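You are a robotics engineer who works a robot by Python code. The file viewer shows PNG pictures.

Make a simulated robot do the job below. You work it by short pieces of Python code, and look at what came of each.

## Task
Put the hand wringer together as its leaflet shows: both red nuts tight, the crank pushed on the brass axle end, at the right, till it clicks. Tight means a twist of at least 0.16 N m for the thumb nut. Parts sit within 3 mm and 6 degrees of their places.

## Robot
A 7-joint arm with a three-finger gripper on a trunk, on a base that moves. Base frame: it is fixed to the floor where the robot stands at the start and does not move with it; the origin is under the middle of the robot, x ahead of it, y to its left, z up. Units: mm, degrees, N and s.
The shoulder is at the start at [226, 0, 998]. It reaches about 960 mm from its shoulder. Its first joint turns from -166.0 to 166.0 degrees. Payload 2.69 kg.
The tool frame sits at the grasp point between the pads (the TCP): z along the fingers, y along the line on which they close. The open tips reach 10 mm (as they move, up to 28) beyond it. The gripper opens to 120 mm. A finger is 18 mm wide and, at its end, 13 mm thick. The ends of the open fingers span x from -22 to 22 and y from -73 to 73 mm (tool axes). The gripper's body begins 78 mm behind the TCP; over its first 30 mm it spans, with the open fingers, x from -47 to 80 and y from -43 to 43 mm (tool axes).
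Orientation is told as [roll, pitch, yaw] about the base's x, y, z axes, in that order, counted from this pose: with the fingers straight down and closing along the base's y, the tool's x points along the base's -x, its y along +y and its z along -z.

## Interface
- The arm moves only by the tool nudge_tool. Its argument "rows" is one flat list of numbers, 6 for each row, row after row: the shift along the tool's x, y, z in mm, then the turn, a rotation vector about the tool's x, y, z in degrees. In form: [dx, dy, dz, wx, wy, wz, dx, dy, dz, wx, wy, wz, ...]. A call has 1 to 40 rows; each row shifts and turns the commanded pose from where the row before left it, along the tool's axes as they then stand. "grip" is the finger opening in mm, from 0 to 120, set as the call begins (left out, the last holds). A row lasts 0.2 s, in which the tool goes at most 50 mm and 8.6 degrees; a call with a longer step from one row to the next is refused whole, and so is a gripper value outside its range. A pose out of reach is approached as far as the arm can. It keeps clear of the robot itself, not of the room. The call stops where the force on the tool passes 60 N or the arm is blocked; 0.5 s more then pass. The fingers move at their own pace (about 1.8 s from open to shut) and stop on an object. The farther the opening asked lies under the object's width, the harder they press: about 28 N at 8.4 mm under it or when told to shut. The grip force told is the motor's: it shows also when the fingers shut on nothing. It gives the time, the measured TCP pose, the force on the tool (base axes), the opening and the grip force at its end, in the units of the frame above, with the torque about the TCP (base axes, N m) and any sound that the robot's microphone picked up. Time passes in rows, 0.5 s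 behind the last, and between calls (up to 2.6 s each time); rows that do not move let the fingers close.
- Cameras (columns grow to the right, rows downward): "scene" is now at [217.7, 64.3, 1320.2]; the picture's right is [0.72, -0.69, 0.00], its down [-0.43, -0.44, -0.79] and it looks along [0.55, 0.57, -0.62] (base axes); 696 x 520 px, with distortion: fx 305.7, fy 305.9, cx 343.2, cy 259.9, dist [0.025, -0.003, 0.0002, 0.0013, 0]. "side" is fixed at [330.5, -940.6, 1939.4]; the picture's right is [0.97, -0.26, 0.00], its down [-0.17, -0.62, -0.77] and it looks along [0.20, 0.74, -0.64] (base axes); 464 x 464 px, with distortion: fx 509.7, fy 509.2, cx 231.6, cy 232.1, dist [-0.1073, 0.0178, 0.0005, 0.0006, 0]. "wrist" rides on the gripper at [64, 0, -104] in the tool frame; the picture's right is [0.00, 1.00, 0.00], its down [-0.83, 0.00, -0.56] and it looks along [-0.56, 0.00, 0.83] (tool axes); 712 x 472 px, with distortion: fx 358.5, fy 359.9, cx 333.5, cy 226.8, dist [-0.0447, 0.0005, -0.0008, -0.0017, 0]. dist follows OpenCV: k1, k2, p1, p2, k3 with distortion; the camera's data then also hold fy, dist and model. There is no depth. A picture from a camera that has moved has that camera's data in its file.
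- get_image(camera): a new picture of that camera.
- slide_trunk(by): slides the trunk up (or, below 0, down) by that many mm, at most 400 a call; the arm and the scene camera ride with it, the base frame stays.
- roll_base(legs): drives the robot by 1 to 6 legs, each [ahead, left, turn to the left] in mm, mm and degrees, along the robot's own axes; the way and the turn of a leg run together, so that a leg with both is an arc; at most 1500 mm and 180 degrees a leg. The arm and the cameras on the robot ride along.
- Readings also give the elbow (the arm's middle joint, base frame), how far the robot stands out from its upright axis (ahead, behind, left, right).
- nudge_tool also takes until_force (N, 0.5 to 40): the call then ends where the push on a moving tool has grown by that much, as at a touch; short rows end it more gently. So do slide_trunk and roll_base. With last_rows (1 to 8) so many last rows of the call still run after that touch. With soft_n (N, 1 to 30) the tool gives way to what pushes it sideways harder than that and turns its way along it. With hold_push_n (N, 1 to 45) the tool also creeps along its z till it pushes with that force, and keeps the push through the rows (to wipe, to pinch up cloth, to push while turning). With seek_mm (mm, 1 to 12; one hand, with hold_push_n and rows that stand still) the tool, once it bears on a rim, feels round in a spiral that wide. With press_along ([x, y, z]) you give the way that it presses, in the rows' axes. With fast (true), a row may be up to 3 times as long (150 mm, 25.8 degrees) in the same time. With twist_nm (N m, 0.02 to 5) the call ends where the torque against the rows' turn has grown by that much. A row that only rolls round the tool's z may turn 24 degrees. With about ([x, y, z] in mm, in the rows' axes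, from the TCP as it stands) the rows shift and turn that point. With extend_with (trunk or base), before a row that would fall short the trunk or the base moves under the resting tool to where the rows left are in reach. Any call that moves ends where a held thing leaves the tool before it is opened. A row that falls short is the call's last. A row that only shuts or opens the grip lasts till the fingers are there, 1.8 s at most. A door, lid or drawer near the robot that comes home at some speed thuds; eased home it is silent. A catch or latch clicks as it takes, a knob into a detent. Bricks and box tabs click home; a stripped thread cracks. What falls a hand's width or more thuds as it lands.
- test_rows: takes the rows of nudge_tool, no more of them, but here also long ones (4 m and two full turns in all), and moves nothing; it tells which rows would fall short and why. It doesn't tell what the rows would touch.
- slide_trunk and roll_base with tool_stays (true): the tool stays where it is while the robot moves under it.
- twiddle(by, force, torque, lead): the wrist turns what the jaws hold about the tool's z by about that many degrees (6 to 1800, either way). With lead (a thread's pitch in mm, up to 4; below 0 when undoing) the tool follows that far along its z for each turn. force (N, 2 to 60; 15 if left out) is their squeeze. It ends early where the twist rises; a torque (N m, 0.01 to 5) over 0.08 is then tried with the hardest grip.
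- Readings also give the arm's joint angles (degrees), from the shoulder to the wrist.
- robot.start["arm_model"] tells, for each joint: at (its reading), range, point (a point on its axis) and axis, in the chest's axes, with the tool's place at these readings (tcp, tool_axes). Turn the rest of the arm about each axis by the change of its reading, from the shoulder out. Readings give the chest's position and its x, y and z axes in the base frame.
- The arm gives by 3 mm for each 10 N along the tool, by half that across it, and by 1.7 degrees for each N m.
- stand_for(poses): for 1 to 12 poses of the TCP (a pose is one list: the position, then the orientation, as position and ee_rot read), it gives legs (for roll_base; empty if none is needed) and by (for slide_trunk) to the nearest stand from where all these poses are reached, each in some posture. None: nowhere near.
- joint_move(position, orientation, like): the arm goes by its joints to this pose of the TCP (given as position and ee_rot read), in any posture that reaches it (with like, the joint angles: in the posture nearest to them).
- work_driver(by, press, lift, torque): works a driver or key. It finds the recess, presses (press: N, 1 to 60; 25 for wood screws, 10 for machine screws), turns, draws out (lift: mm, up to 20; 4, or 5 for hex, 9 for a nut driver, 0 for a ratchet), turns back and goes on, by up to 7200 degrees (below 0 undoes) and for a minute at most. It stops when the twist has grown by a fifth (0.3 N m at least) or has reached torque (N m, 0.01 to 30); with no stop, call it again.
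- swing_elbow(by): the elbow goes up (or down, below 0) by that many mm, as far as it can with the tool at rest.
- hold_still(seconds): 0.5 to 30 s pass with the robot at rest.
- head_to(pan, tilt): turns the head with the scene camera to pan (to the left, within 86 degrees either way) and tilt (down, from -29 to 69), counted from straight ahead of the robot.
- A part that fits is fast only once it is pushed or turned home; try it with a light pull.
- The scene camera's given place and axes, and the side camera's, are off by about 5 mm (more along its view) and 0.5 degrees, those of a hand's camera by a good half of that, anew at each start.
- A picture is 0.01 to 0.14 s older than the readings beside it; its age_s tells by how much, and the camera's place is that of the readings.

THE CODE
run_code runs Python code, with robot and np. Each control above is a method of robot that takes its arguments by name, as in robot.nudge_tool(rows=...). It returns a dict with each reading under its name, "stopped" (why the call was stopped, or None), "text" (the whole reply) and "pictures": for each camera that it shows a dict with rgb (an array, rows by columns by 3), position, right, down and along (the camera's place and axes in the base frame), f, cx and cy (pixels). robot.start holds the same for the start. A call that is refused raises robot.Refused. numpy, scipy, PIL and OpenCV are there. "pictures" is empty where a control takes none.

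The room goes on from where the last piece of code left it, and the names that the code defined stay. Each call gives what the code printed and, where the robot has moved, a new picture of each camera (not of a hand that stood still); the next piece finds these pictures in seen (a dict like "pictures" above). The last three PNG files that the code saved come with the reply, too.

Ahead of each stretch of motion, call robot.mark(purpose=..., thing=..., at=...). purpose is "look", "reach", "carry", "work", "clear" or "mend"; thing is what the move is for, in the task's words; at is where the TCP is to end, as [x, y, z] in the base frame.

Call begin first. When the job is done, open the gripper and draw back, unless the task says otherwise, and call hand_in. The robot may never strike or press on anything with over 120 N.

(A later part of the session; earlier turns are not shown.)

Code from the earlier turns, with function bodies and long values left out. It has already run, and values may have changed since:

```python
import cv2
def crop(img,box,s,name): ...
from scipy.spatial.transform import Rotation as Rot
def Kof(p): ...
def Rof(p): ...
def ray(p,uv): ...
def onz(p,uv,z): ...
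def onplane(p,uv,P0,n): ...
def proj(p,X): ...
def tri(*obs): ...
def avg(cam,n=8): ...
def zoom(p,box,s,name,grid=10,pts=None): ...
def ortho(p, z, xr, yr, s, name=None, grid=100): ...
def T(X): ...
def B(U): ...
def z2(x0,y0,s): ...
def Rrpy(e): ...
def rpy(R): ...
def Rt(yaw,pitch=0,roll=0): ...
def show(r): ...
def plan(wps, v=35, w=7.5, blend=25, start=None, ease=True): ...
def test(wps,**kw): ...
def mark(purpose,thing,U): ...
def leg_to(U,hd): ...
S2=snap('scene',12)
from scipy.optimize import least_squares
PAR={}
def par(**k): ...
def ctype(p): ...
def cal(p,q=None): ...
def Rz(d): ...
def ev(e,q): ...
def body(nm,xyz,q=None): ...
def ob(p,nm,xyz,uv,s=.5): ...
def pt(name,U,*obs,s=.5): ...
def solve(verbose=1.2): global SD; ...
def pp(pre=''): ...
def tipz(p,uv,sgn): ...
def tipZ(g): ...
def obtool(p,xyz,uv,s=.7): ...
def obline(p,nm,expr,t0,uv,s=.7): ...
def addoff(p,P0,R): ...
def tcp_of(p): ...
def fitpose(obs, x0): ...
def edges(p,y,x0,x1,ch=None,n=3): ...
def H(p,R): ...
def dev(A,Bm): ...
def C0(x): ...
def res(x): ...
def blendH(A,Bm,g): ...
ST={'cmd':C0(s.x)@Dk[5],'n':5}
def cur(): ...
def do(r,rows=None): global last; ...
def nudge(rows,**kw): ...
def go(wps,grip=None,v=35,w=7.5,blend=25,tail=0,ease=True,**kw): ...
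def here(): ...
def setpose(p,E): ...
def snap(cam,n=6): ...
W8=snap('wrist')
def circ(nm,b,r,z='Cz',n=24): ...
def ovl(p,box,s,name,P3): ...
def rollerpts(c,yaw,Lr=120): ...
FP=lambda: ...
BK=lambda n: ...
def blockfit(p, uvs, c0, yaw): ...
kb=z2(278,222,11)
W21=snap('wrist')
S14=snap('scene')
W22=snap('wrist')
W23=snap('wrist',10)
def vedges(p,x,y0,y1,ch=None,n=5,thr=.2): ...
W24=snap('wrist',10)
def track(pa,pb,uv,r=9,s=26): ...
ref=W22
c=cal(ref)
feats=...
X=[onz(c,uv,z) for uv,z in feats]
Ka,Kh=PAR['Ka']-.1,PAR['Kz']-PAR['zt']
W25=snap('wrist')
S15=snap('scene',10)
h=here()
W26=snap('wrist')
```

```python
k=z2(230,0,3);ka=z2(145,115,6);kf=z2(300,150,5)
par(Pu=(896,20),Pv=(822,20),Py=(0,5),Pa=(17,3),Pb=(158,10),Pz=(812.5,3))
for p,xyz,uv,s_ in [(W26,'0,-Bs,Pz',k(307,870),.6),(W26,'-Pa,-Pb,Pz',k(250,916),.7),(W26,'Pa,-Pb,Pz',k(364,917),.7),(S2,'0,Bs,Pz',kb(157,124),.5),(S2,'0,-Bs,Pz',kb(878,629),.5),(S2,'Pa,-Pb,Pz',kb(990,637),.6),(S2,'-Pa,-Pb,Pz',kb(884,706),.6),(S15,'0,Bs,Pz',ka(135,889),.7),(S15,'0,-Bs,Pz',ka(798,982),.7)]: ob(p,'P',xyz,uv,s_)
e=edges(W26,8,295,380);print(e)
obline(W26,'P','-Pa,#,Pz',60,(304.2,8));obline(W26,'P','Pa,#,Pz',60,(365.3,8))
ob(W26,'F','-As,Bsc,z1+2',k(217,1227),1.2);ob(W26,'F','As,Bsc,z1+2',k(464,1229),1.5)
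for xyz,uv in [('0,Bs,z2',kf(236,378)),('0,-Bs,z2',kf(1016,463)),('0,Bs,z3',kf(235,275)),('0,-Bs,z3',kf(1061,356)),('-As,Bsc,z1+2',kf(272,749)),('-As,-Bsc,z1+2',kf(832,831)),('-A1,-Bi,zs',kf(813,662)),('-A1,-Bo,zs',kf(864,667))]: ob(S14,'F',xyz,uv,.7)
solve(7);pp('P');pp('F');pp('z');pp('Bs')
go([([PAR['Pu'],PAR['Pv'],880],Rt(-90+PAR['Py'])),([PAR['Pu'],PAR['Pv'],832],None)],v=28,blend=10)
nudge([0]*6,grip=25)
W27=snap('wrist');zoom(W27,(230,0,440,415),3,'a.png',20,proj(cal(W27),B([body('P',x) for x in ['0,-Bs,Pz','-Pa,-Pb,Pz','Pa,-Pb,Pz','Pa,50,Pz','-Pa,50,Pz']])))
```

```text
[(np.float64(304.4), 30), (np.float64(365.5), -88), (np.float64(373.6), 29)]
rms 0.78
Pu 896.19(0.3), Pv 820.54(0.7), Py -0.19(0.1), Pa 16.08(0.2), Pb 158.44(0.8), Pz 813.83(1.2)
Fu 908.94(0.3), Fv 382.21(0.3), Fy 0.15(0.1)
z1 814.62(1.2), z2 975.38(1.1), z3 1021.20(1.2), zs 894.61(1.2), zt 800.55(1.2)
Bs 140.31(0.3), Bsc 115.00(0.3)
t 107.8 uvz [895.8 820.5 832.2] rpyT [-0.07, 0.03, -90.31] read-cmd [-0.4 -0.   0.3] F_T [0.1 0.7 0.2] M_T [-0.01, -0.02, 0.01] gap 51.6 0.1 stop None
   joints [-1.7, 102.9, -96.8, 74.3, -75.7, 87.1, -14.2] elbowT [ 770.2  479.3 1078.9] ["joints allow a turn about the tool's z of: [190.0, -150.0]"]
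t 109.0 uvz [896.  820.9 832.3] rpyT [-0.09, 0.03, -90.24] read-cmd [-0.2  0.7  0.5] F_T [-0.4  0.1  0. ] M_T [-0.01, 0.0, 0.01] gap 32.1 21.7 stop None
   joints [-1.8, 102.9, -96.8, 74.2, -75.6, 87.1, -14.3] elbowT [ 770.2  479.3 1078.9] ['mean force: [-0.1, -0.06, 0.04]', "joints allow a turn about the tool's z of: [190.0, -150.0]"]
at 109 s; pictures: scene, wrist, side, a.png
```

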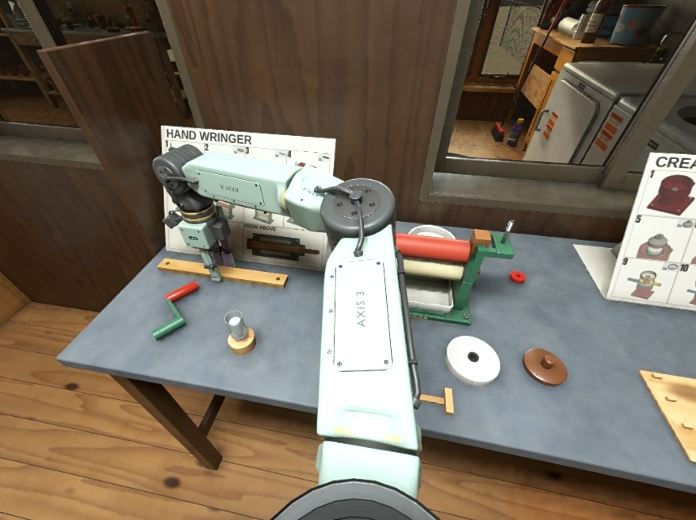

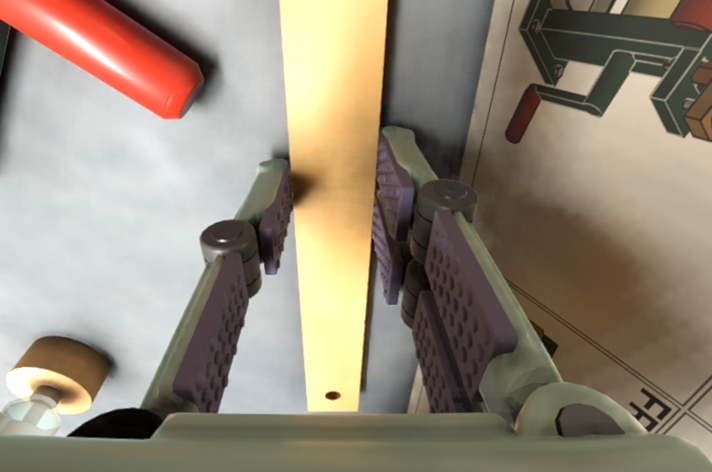

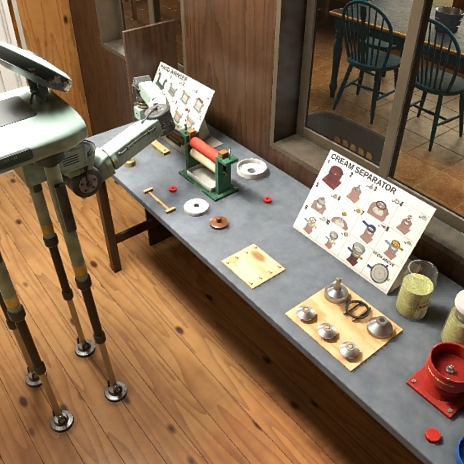

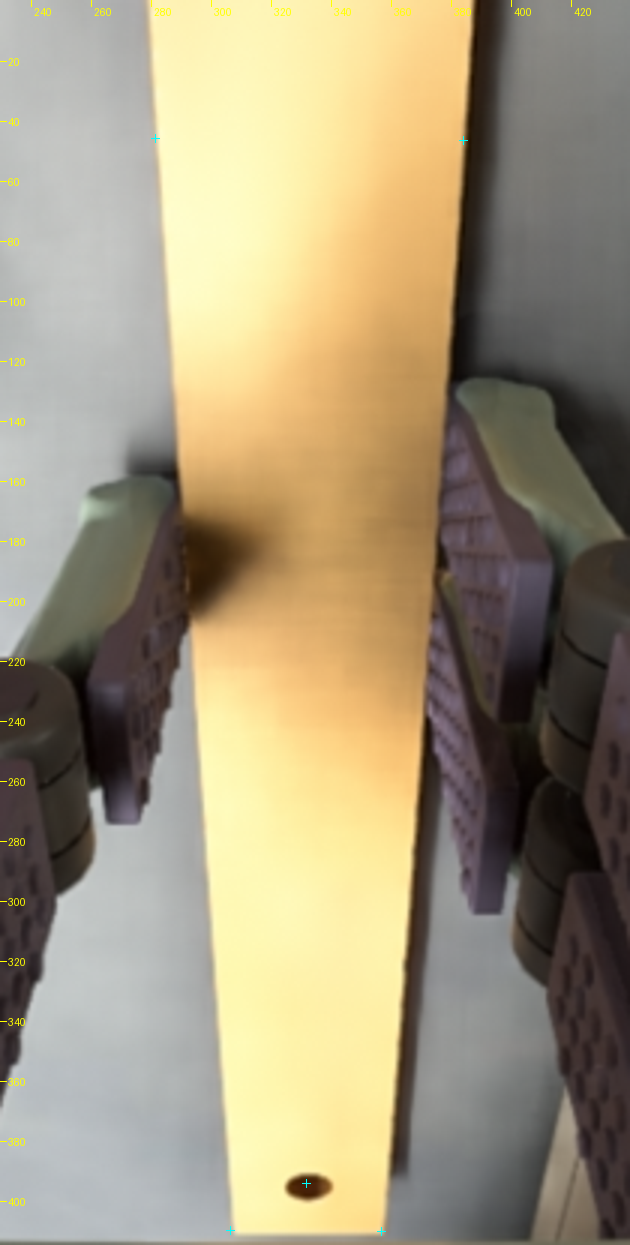

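```python
mark('carry','top bar',[908.9,382.4,1020])
h=here()
go([([h[0],h[1],960],None),([900,745,1088],Rt(-89.9)),([908.8,382.4,1088],None),([908.8,382.4,1059],None)],v=40,blend=25)
W28=snap('wrist',10);S17=snap('scene',12)
zoom(W28,(240,250,430,415),6,'a.png',10);zoom(S17,(325,165,545,265),6,'b.png',10)
```

```text
t 113.2 uvz [ 908.6  381.8 1058.9] rpyT [-0.0, 0.15, -89.81] read-cmd [-0.2 -0.7 -0.1] F_T [ 0.  -0.4 -1.3] M_T [-0.02, -0.02, 0.02] gap 32.1 21.9 stop None
   joints [55.1, 113.4, -69.1, 87.1, -65.9, 110.2, -48.8] elbowT [ 637.2  186.8 1153.8] ["joints allow a turn about the tool's z of: [220.0, -120.0]"]
at 113 s; pictures: scene, wrist, side, a.png, b.png
```

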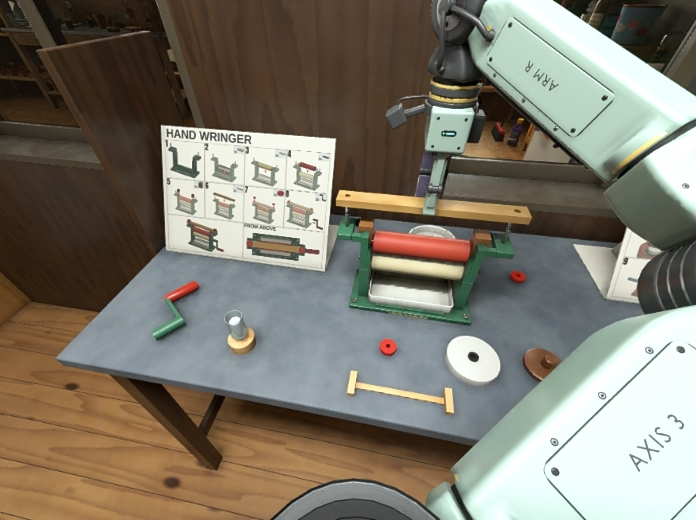

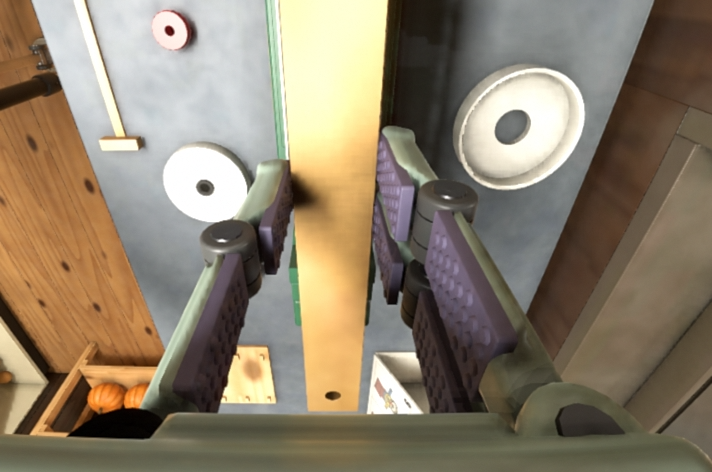

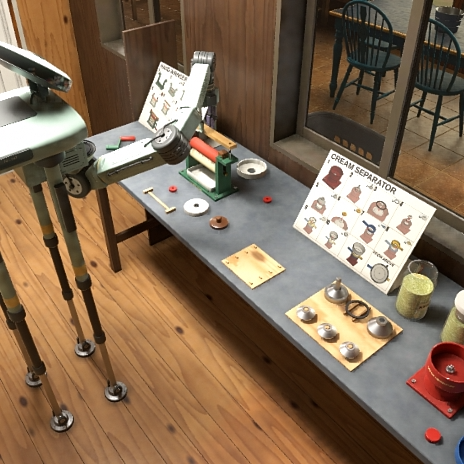

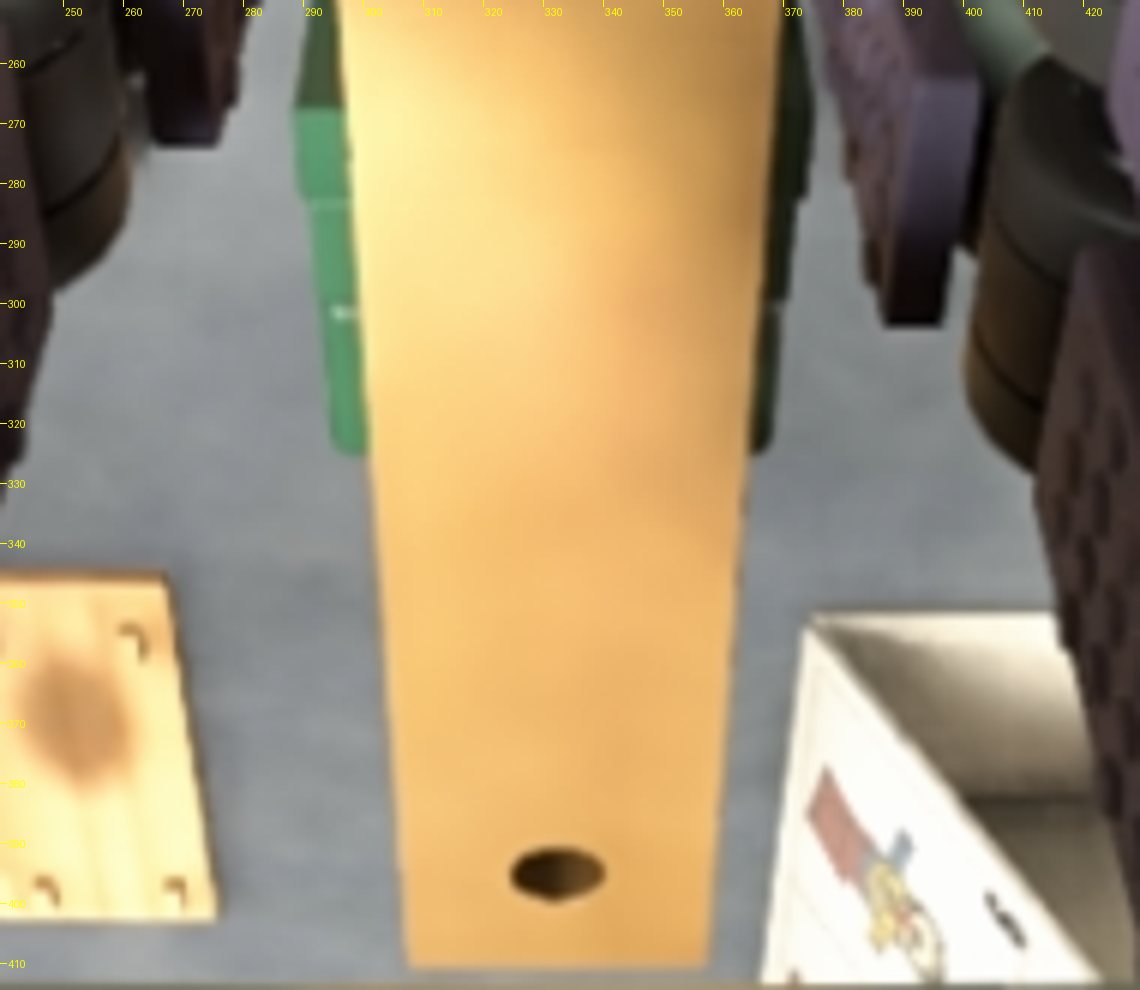

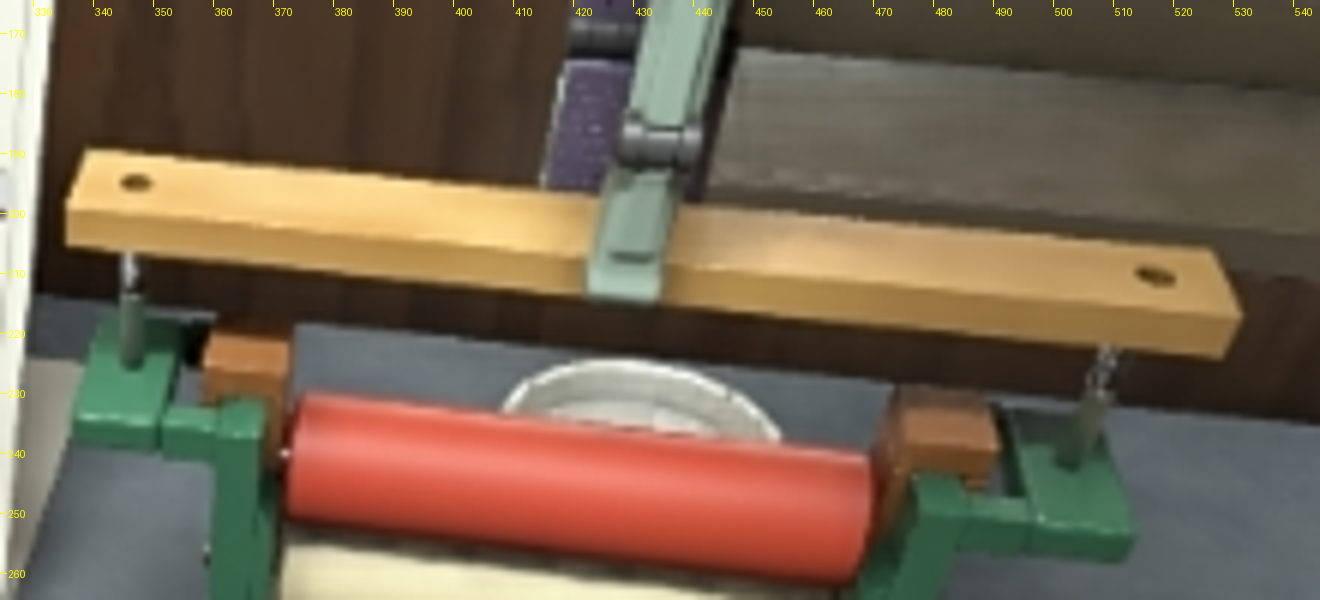

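```python
def blob(p,uv,r,dark=True,frac=.5):
    x,y=int(round(uv[0])),int(round(uv[1]));g=p['rgb'][y-r[1]:y+r[1]+1,x-r[0]:x+r[0]+1,0].astype(float)
    bg=np.median(np.r_[g[0],g[-1],g[:,0],g[:,-1]]);wg=np.clip((bg-g)/((bg-g.min())*frac),0,1);wg[wg<.2]=0
    Y,X=np.mgrid[y-r[1]:y+r[1]+1,x-r[0]:x+r[0]+1];return np.array([(X*wg).sum(),(Y*wg).sum()])/wg.sum()
kk=z2(325,165,6)
hl=blob(S17,kk(136,182),(4,3));hr=blob(S17,kk(1155,275),(5,3));hw=blob(W28,(332.5,395),(11,7));print(hl,hr,hw)
E=ST['est'];zt_=T(E[:3,3])[2]-(832.3-PAR['Pz']);print('bar top',zt_)
cs=cal(S17);n=B([1,0,0])
onU=lambda p,uv,u=PAR['Fu']:T(onplane(cal(p),uv,B([u,0,0]),n))
print('holes (scene)',onU(S17,hl),onU(S17,hr))
zoom(S14,(335,198,360,232),25,'a.png',5);zoom(S14,(495,214,520,248),25,'b.png',5)
for y in (209,212,216,219,222): print(y,edges(S14,y,340,354,None,1))
for y in (224,227,232,235,238): print(y,edges(S14,y,497,517,None,1))
print('hole (wrist)',T(onz(cal(W28),hw,zt_)),'stud',body('F','0,-Bs,z3'))
for y in (272,290,315):
    e=edges(W28,y,283,296,(1,0,0))+edges(W28,y,365,380,(0,0,1));print(y,e)
for y in (10,110,250,350,402):
    e=edges(W28,y,270,315,(1,0,-1));f=edges(W28,y,350,395,(1,0,-1));print(y,e,f)
print(proj(cal(W28),B([body(None,'nAu,nAv,nAz')])),blob(W28,(170,30),(7,7)))
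```

```text
[347.3 195. ] [517.1 210.6] [332.3 395.2]
bar top 1040.4598731797591
holes (scene) [ 908.9  520.2 1039.9] [ 908.9  239.9 1040.8]
209 [(np.float64(344.8), 98), (np.float64(347.6), -141)]
212 [(np.float64(344.8), 107), (np.float64(347.6), -150)]
216 [(np.float64(344.5), 24), (np.float64(346.7), -11), (np.float64(350.8), -7)]
219 [(np.float64(341.4), 27), (np.float64(345.7), -24), (np.float64(348.6), 29)]
222 [(np.float64(345.5), -20), (np.float64(348.6), 21)]
224 [(np.float64(507.5), 52), (np.float64(509.5), 100), (np.float64(512.4), -113)]
227 [(np.float64(506.5), 65), (np.float64(508.4), 110), (np.float64(510.6), -113)]
232 [(np.float64(504.5), -12), (np.float64(510.4), -23)]
235 [(np.float64(504.5), 6), (np.float64(508.6), 13)]
238 [(np.float64(506.2), 9), (np.float64(509.4), 23)]
hole (wrist) [ 909.9  240.6 1040.5] stud [ 909.3  241.9 1021.2]
272 [(np.float64(288.5), -27), (np.float64(368.3), -30), (np.float64(375.2), 55)]
290 [(np.float64(291.6), -25), (np.float64(366.8), -36), (np.float64(371.8), 56)]
315 [(np.float64(369.0), 41)]
10 [(np.float64(278.0), 19)] [(np.float64(385.4), 4), (np.float64(388.3), -10)]
110 [(np.float64(285.1), 15)] [(np.float64(380.4), -24)]
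250 [(np.float64(295.3), 32)] [(np.float64(370.1), -28)]
350 [(np.float64(303.0), 37)] [(np.float64(362.2), -39)]
402 [(np.float64(275.9), -19), (np.float64(306.8), 40)] [(np.float64(358.0), -38), (np.float64(384.7), 23), (np.float64(391.6), -14)]
[[168.6  30. ]] [169.1  30.4]
at 113 s; pictures: a.png, b.png
```

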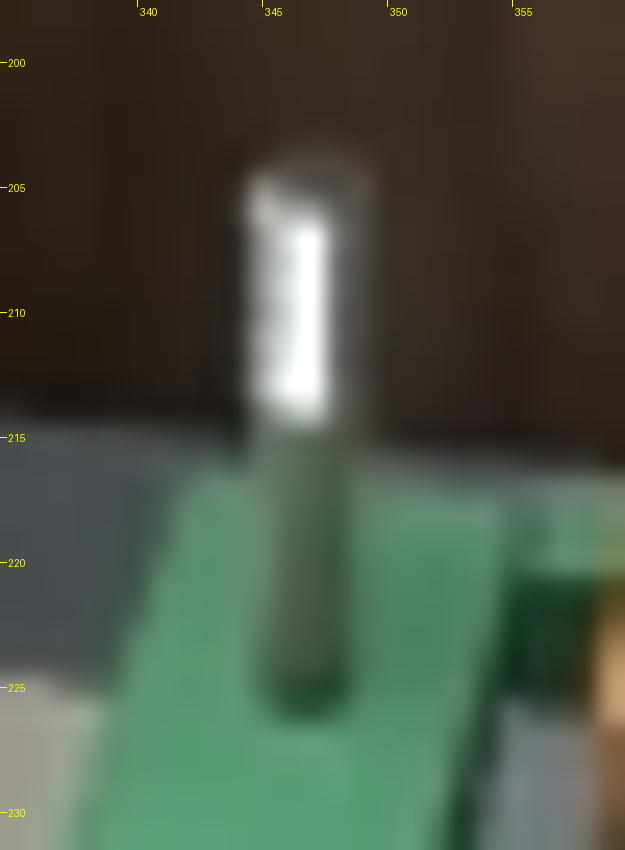

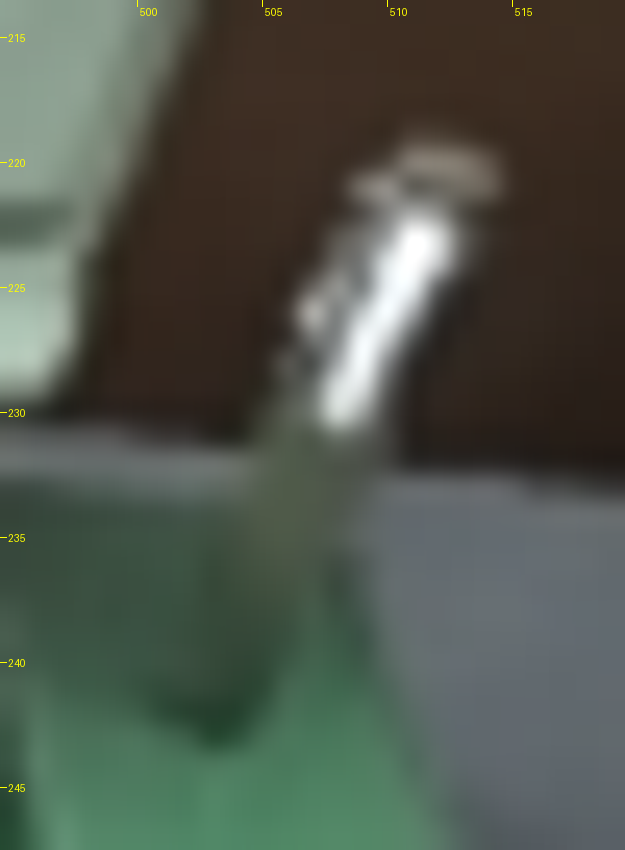

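```python
print('studs (scene)',onU(S17,(346.85,205)),onU(S17,(346.75,222)),onU(S17,(511.9,220.7)),onU(S17,(503.1,241.3)),onU(S17,(507,232)))
cw=cal(W28)
with np.printoptions(precision=2):
    print('post mid',T(onz(cw,((288.5+375.2)/2,272),PAR['z2'])),T(onz(cw,((291.6+371.8)/2,290),PAR['z2'])))
    print('post edge v',T(onz(cw,(292,vedges(W28,292,260,275,(0,1,0),3)[0][0]),PAR['z2'])),body('F','-A1,-Bt,z2'))
    for y,l,r_ in [(10,278.0,387.3),(110,285.1,380.4),(250,295.3,370.1),(350,303,362.2),(402,306.8,358)]: print(T(onz(cw,((l+r_)/2,y),zt_)))
    for y in (10,60): 
        e=edges(W28,y,258,275,(0,0,1),5);print(y,e,[T(onz(cw,(x,y),PAR['z1'])) for x,_ in e])
    for y in (10,60,110):
        e=edges(W8,y,258,275,(0,0,1),5);print('W8',y,e,[T(onz(cal(W8),(x,y),PAR['z1'])) for x,_ in e])
```

```text
studs (scene) [ 908.9  520.7 1019.5] [908.9 520.6 982.1] [ 908.9  240.8 1020.8] [908.9 240.  977. ] [908.9 240.5 997.4]
post mid [909.04 283.07 975.38] [909.04 266.17 975.38]
post edge v [881.74 286.77 975.38] [879.46 286.85 975.38]
[ 908.64  441.33 1040.46]
[ 908.84  411.56 1040.46]
[ 909.25  351.78 1040.46]
[ 909.73  284.07 1040.46]
[ 910.02  232.97 1040.46]
10 [(np.float64(265.2), -34), (np.float64(267.4), 36), (np.float64(270.3), -29)] [array([851.31, 432.25, 814.62]), array([853.17, 432.25, 814.62]), array([855.63, 432.26, 814.62])]
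60 [(np.float64(269.3), -42), (np.float64(271.4), 54)] [array([851.46, 392.8 , 814.62]), array([853.36, 392.8 , 814.62])]
W8 10 [(np.float64(263.7), -25), (np.float64(266.0), 39), (np.float64(268.8), -14), (np.float64(270.8), 12)] [array([850.95, 416.14, 814.62]), array([852.87, 416.15, 814.62]), array([855.21, 416.17, 814.62]), array([856.88, 416.19, 814.62])]
W8 60 [(np.float64(267.5), -53), (np.float64(269.5), 61)] [array([851.  , 377.22, 814.62]), array([852.78, 377.24, 814.62])]
W8 110 [(np.float64(271.2), -23)] [array([850.89, 332.98, 814.62])]
at 113 s; pictures: none, as the robot has not moved
```

```python
h=here();Rn=Rz(-.22)@cur()[1]
go([(h+[-.3,.7,-2],Rn),([h[0]-.3,h[1]+.7,1014],None)],v=3,blend=1,ease=False,until_force=6)
W29=snap('wrist',8);S18=snap('scene',10)
zoom(W29,(240,280,430,415),6,'a.png',10);zoom(S18,(325,175,545,275),6,'b.png',10)
```

```text
t 117.0 uvz [ 908.6  382.6 1022.1] rpyT [0.07, 0.07, -89.75] read-cmd [0. 0. 0.] F_T [-0.   0.2  1.6] M_T [-0.06, -0.06, 0.03] gap 32.1 21.5 stop stopped in row 16: the force on the tool changed by as much as was asked; the commanded pose now lies on the row's line, as far along as the tool got
   joints [56.3, 110.5, -70.9, 91.7, -67.8, 107.1, -47.3] elbowT [ 634.7  174.8 1137.1] ["joints allow a turn about the tool's z of: [220.0, -120.0]", "stopped in row 16: the force on the tool changed by as much as was asked; the commanded pose now lies on the row's line, as far along as the tool got"]
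at 117 s; pictures: scene, wrist, side, a.png, b.png
```

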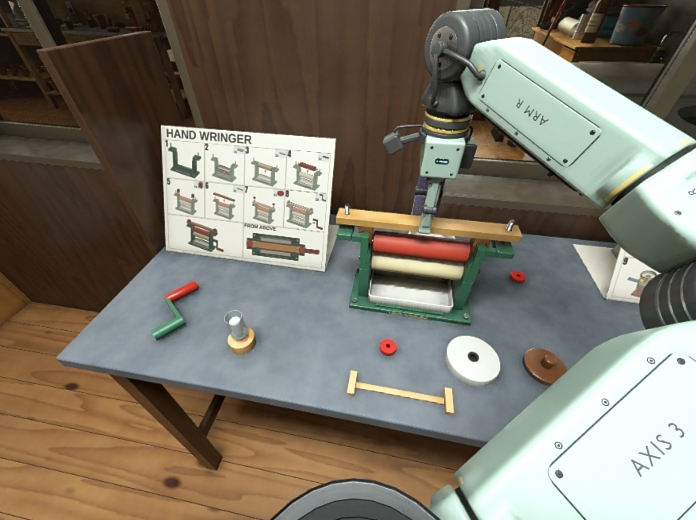

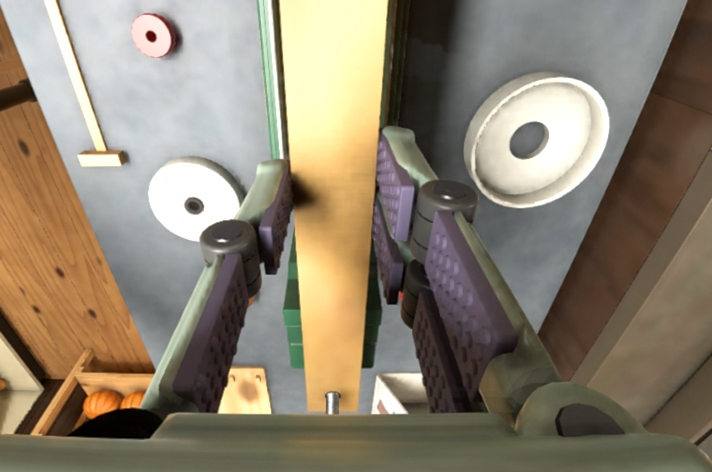

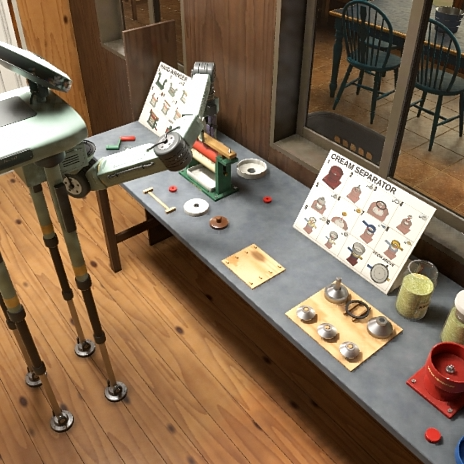

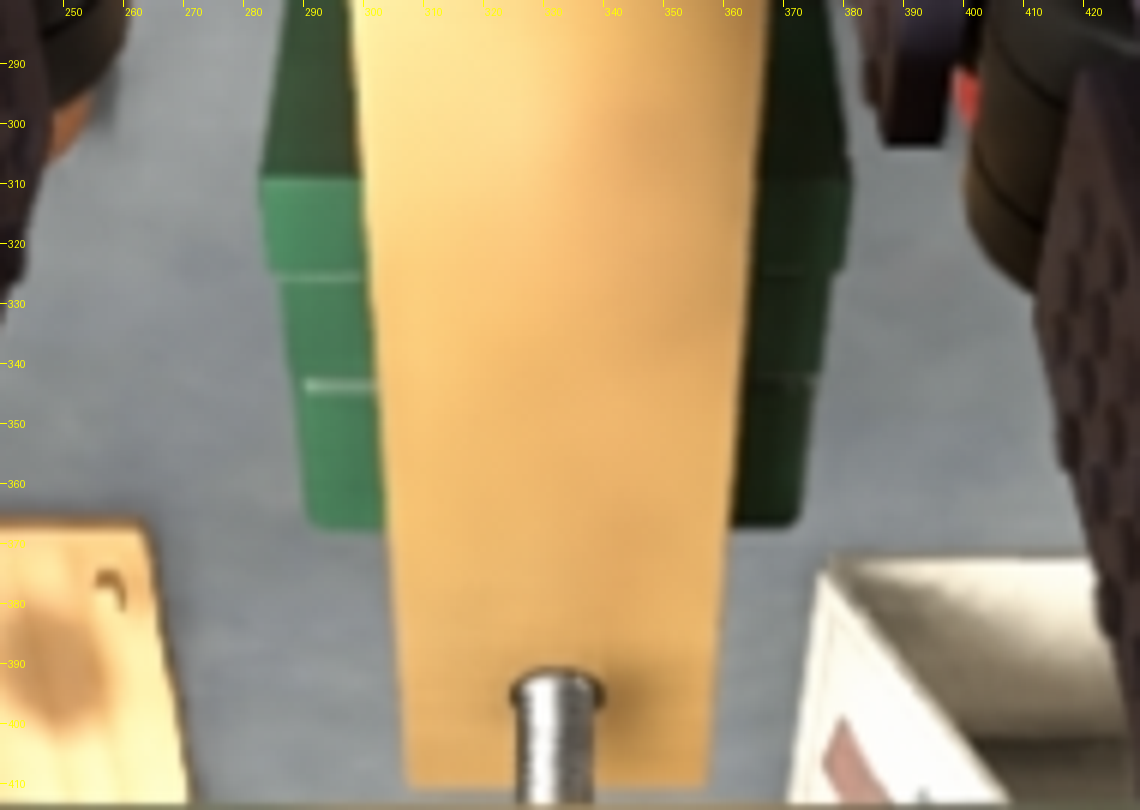

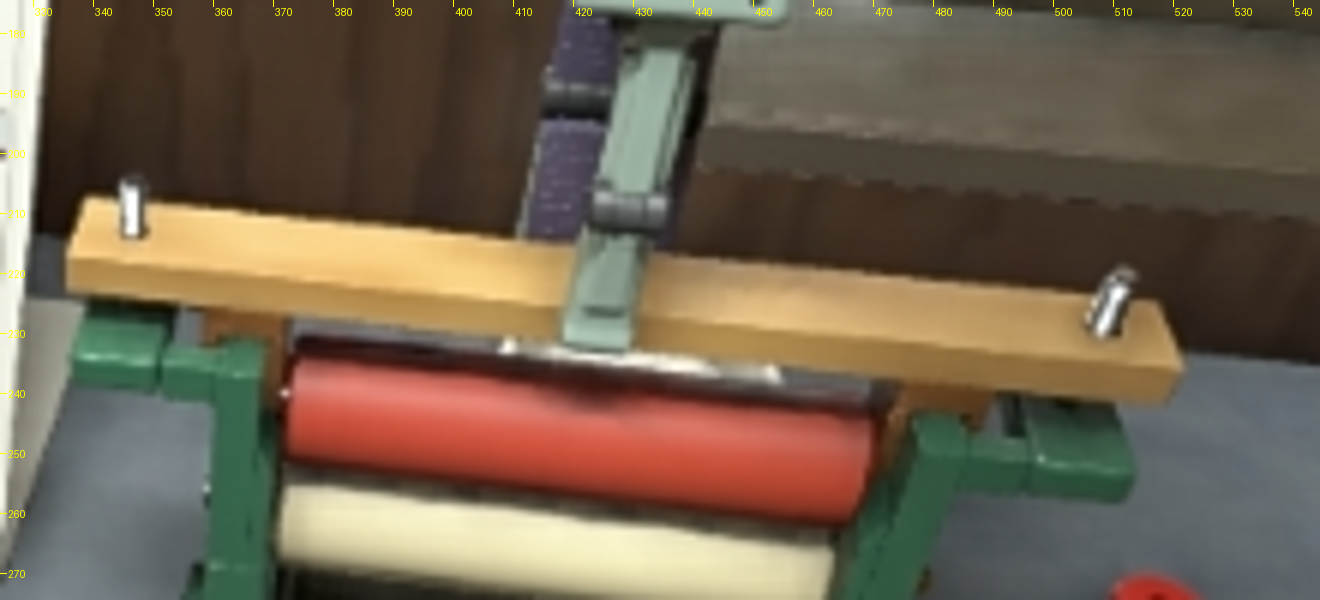

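```python
zoom(W25,(310,265,355,335),14,'a.png',5,proj(cal(W25),B([body('F',(0,-PAR['Bs']+4,z)) for z in (1001,1006,1011,1016,1021)])))
h=here();mark('clear','top bar',[h[0],h[1],1060])
nudge([0]*6,grip=50)
mark('reach','red nut (left)',[PAR['nAu'],PAR['nAv'],832])
go([([h[0],h[1],1062],None),([790,410,1045],Rt(-40)),([PAR['nAu'],PAR['nAv'],950],Rt(15)),([PAR['nAu'],PAR['nAv'],880],None)],v=32,blend=25)
W30=snap('wrist',8);S19=snap('scene',10)
zoom(W30,(260,70,410,200),7,'b.png',10,proj(cal(W30),B([body(None,'nAu,nAv,nAz')])));zoom(S19,(325,175,545,275),6,'c.png',10)
```

```text
t 117.7 uvz [ 908.6  382.6 1022.1] rpyT [0.07, 0.06, -89.75] read-cmd [0.  0.1 0. ] F_T [ 0.2 -1.   0.8] M_T [-0.0, 0.02, 0.02] gap 49.6 0.0 stop None
   joints [56.3, 110.5, -70.9, 91.7, -67.8, 107.1, -47.3] elbowT [ 634.7  174.8 1137.1] ['mean force: [0.45, -0.1, 0.06]', "joints allow a turn about the tool's z of: [220.0, -120.0]"]
t 122.1 uvz [765.2 417.9 879.3] rpyT [-0.03, 0.02, 14.74] read-cmd [-0.4  0.2 -0.4] F_T [0.1 0.3 0.7] M_T [0.0, 0.03, 0.02] gap 49.6 0.1 stop None
   joints [69.7, 98.4, -73.6, 131.2, -72.8, 96.5, -130.4] elbowT [ 577.6  112.6 1063.4] ["joints allow a turn about the tool's z of: [130.0, -40.0]"]
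at 122 s; pictures: scene, wrist, side, a.png, b.png, c.png
```

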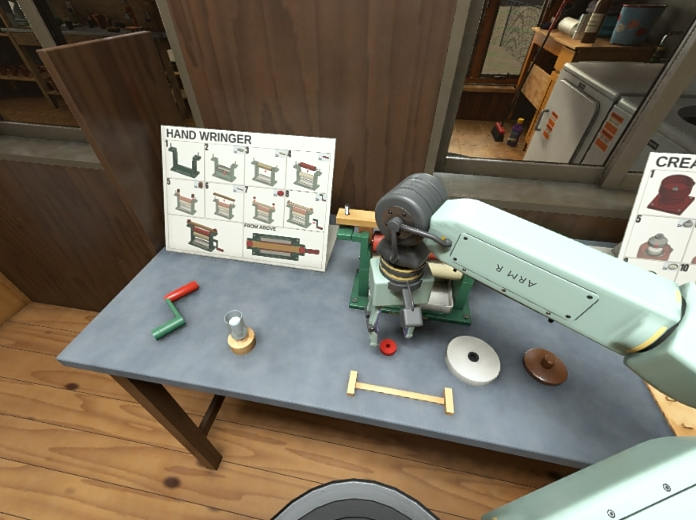

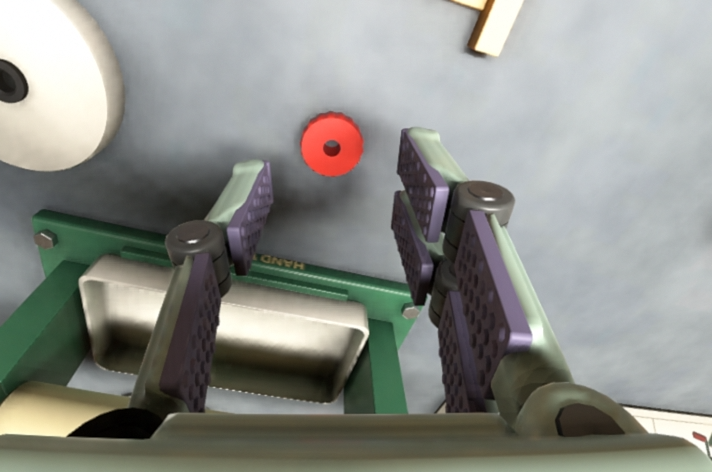

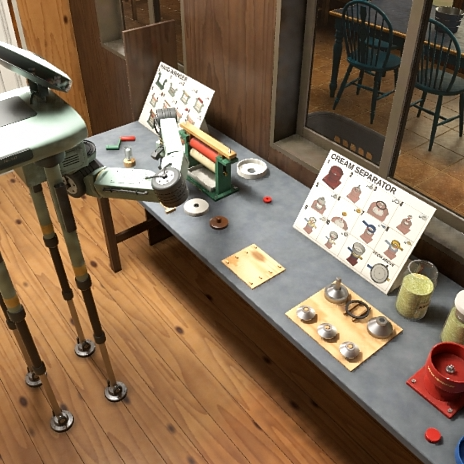

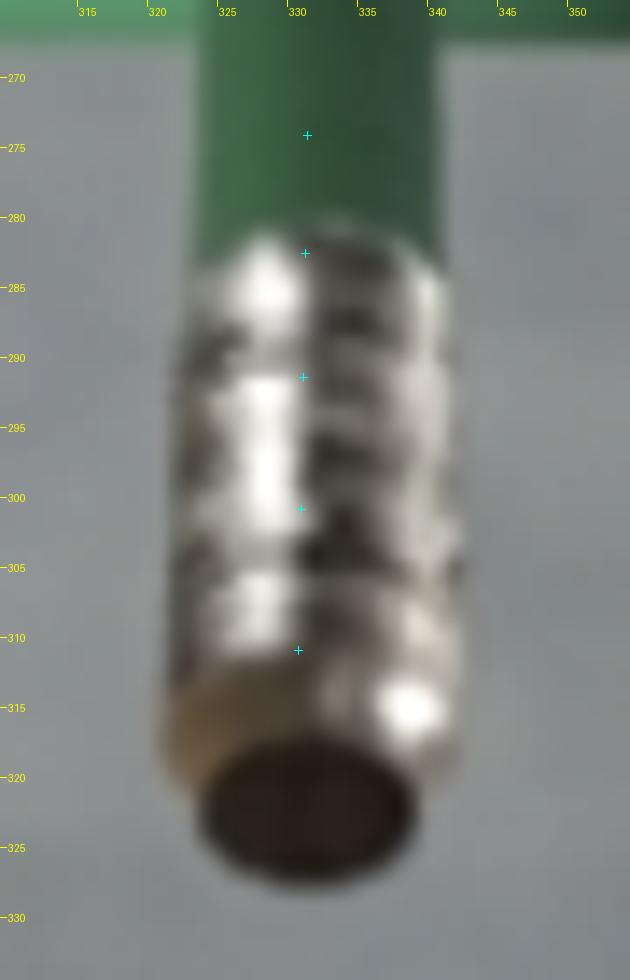

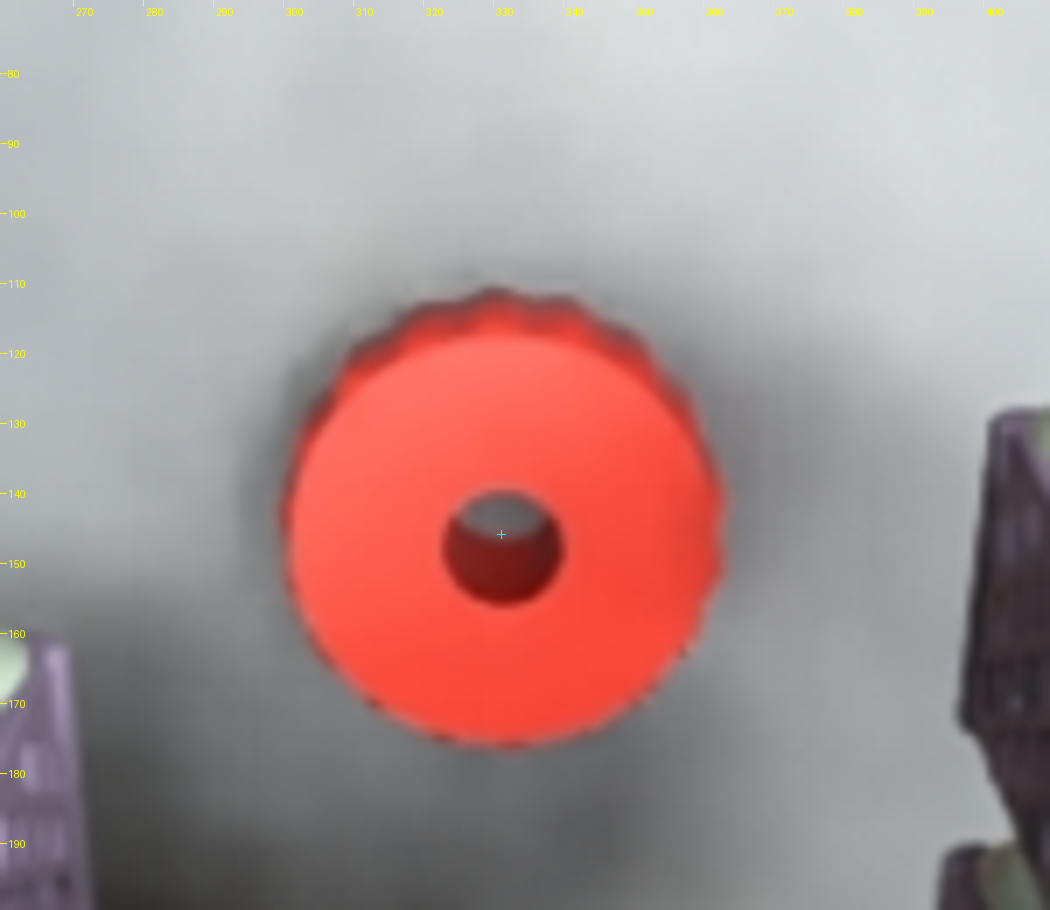

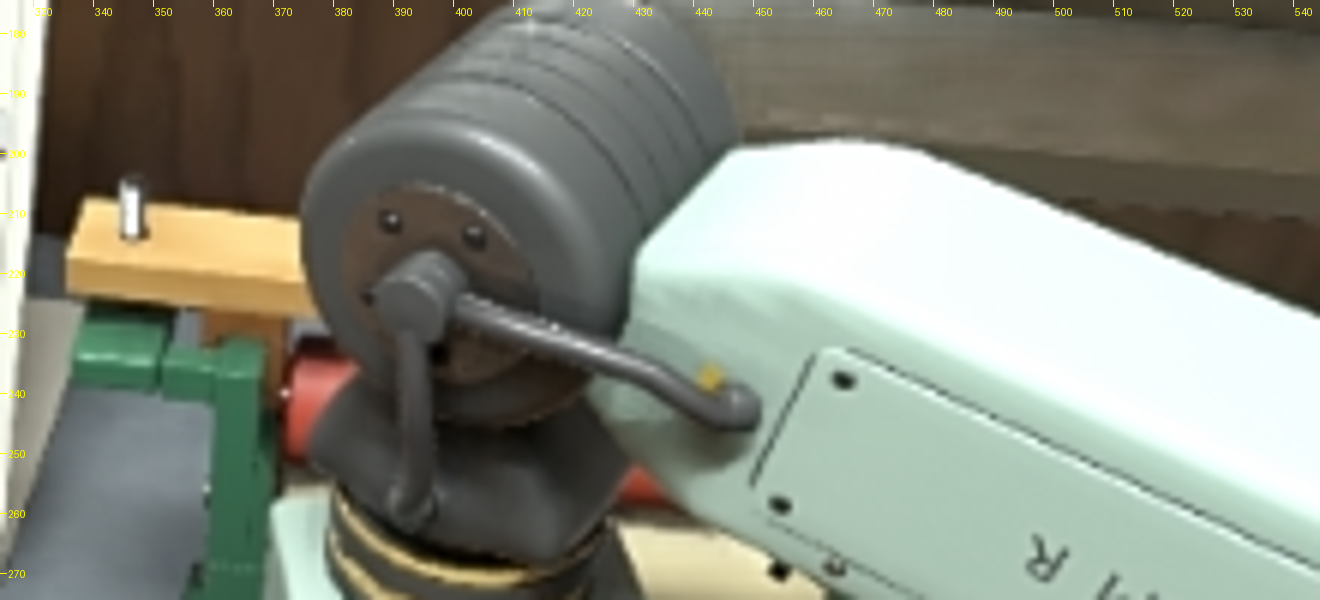

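```python
nA=T(onz(cal(W30),(331.5,147.8),812.8));print(nA)
go([([nA[0],nA[1],831.8],Rt(15))],v=20)
nudge([0]*6,grip=22)
W31=snap('wrist');zA=T(ST['est'][:3,3])[2]
sL=body('F','0,Bs,z3');print(sL,zA)
mark('carry','red nut (left)',[sL[0],sL[1],1052])
h=here()
go([([h[0],h[1],900],None),([800,470,1080],Rt(30)),([sL[0],sL[1],1085],Rt(40)),([sL[0],sL[1],1062],None)],v=35,blend=20)
W32=snap('wrist',8);S20=snap('scene',10)
zoom(W32,(240,90,430,260),6,'a.png',10,proj(cal(W32),B([sL,sL-[0,0,17]])));zoom(S20,(315,160,385,240),12,'b.png',5)
```

```text
[767.8 418.2 812.8]
t 123.3 uvz [767.5 417.8 831.5] rpyT [-0.02, 0.02, 14.75] read-cmd [-0.3 -0.3 -0.3] F_T [0.7 0.8 1. ] M_T [-0.01, 0.04, -0.02] gap 49.6 0.0 stop None
   joints [69.6, 95.3, -80.5, 133.0, -79.7, 93.3, -130.0] elbowT [ 580.8  112.9 1039.3] ["joints allow a turn about the tool's z of: [220.0, -40.0]"]
t 124.3 uvz [767.2 417.7 831.7] rpyT [-0.06, 0.03, 14.99] read-cmd [-0.9 -0.6  0.1] F_T [ 0.3 -0.   1. ] M_T [-0.03, 0.05, 0.02] gap 31.5 24.4 stop None
   joints [69.7, 95.2, -80.5, 133.0, -79.7, 93.3, -130.5] elbowT [ 582.4  110.  1042.9] ['mean force: [0.32, 0.0, 0.0]', "joints allow a turn about the tool's z of: [220.0, -40.0]"]
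[ 908.6  522.5 1021.2] 831.7143968261482
t 127.5 uvz [ 908.6  522.4 1061.4] rpyT [0.13, 0.12, 39.99] read-cmd [ 0.  -0.1 -0.7] F_T [ 1.3 -0.2  0.5] M_T [0.02, -0.01, -0.01] gap 31.5 24.7 stop None
   joints [36.9, 112.3, -68.3, 85.2, -67.6, 112.0, -162.4] elbowT [ 704.   262.  1146.5] ["joints allow a turn about the tool's z of: [340.0, -10.0]"]
at 128 s; pictures: scene, wrist, side, a.png, b.png
```

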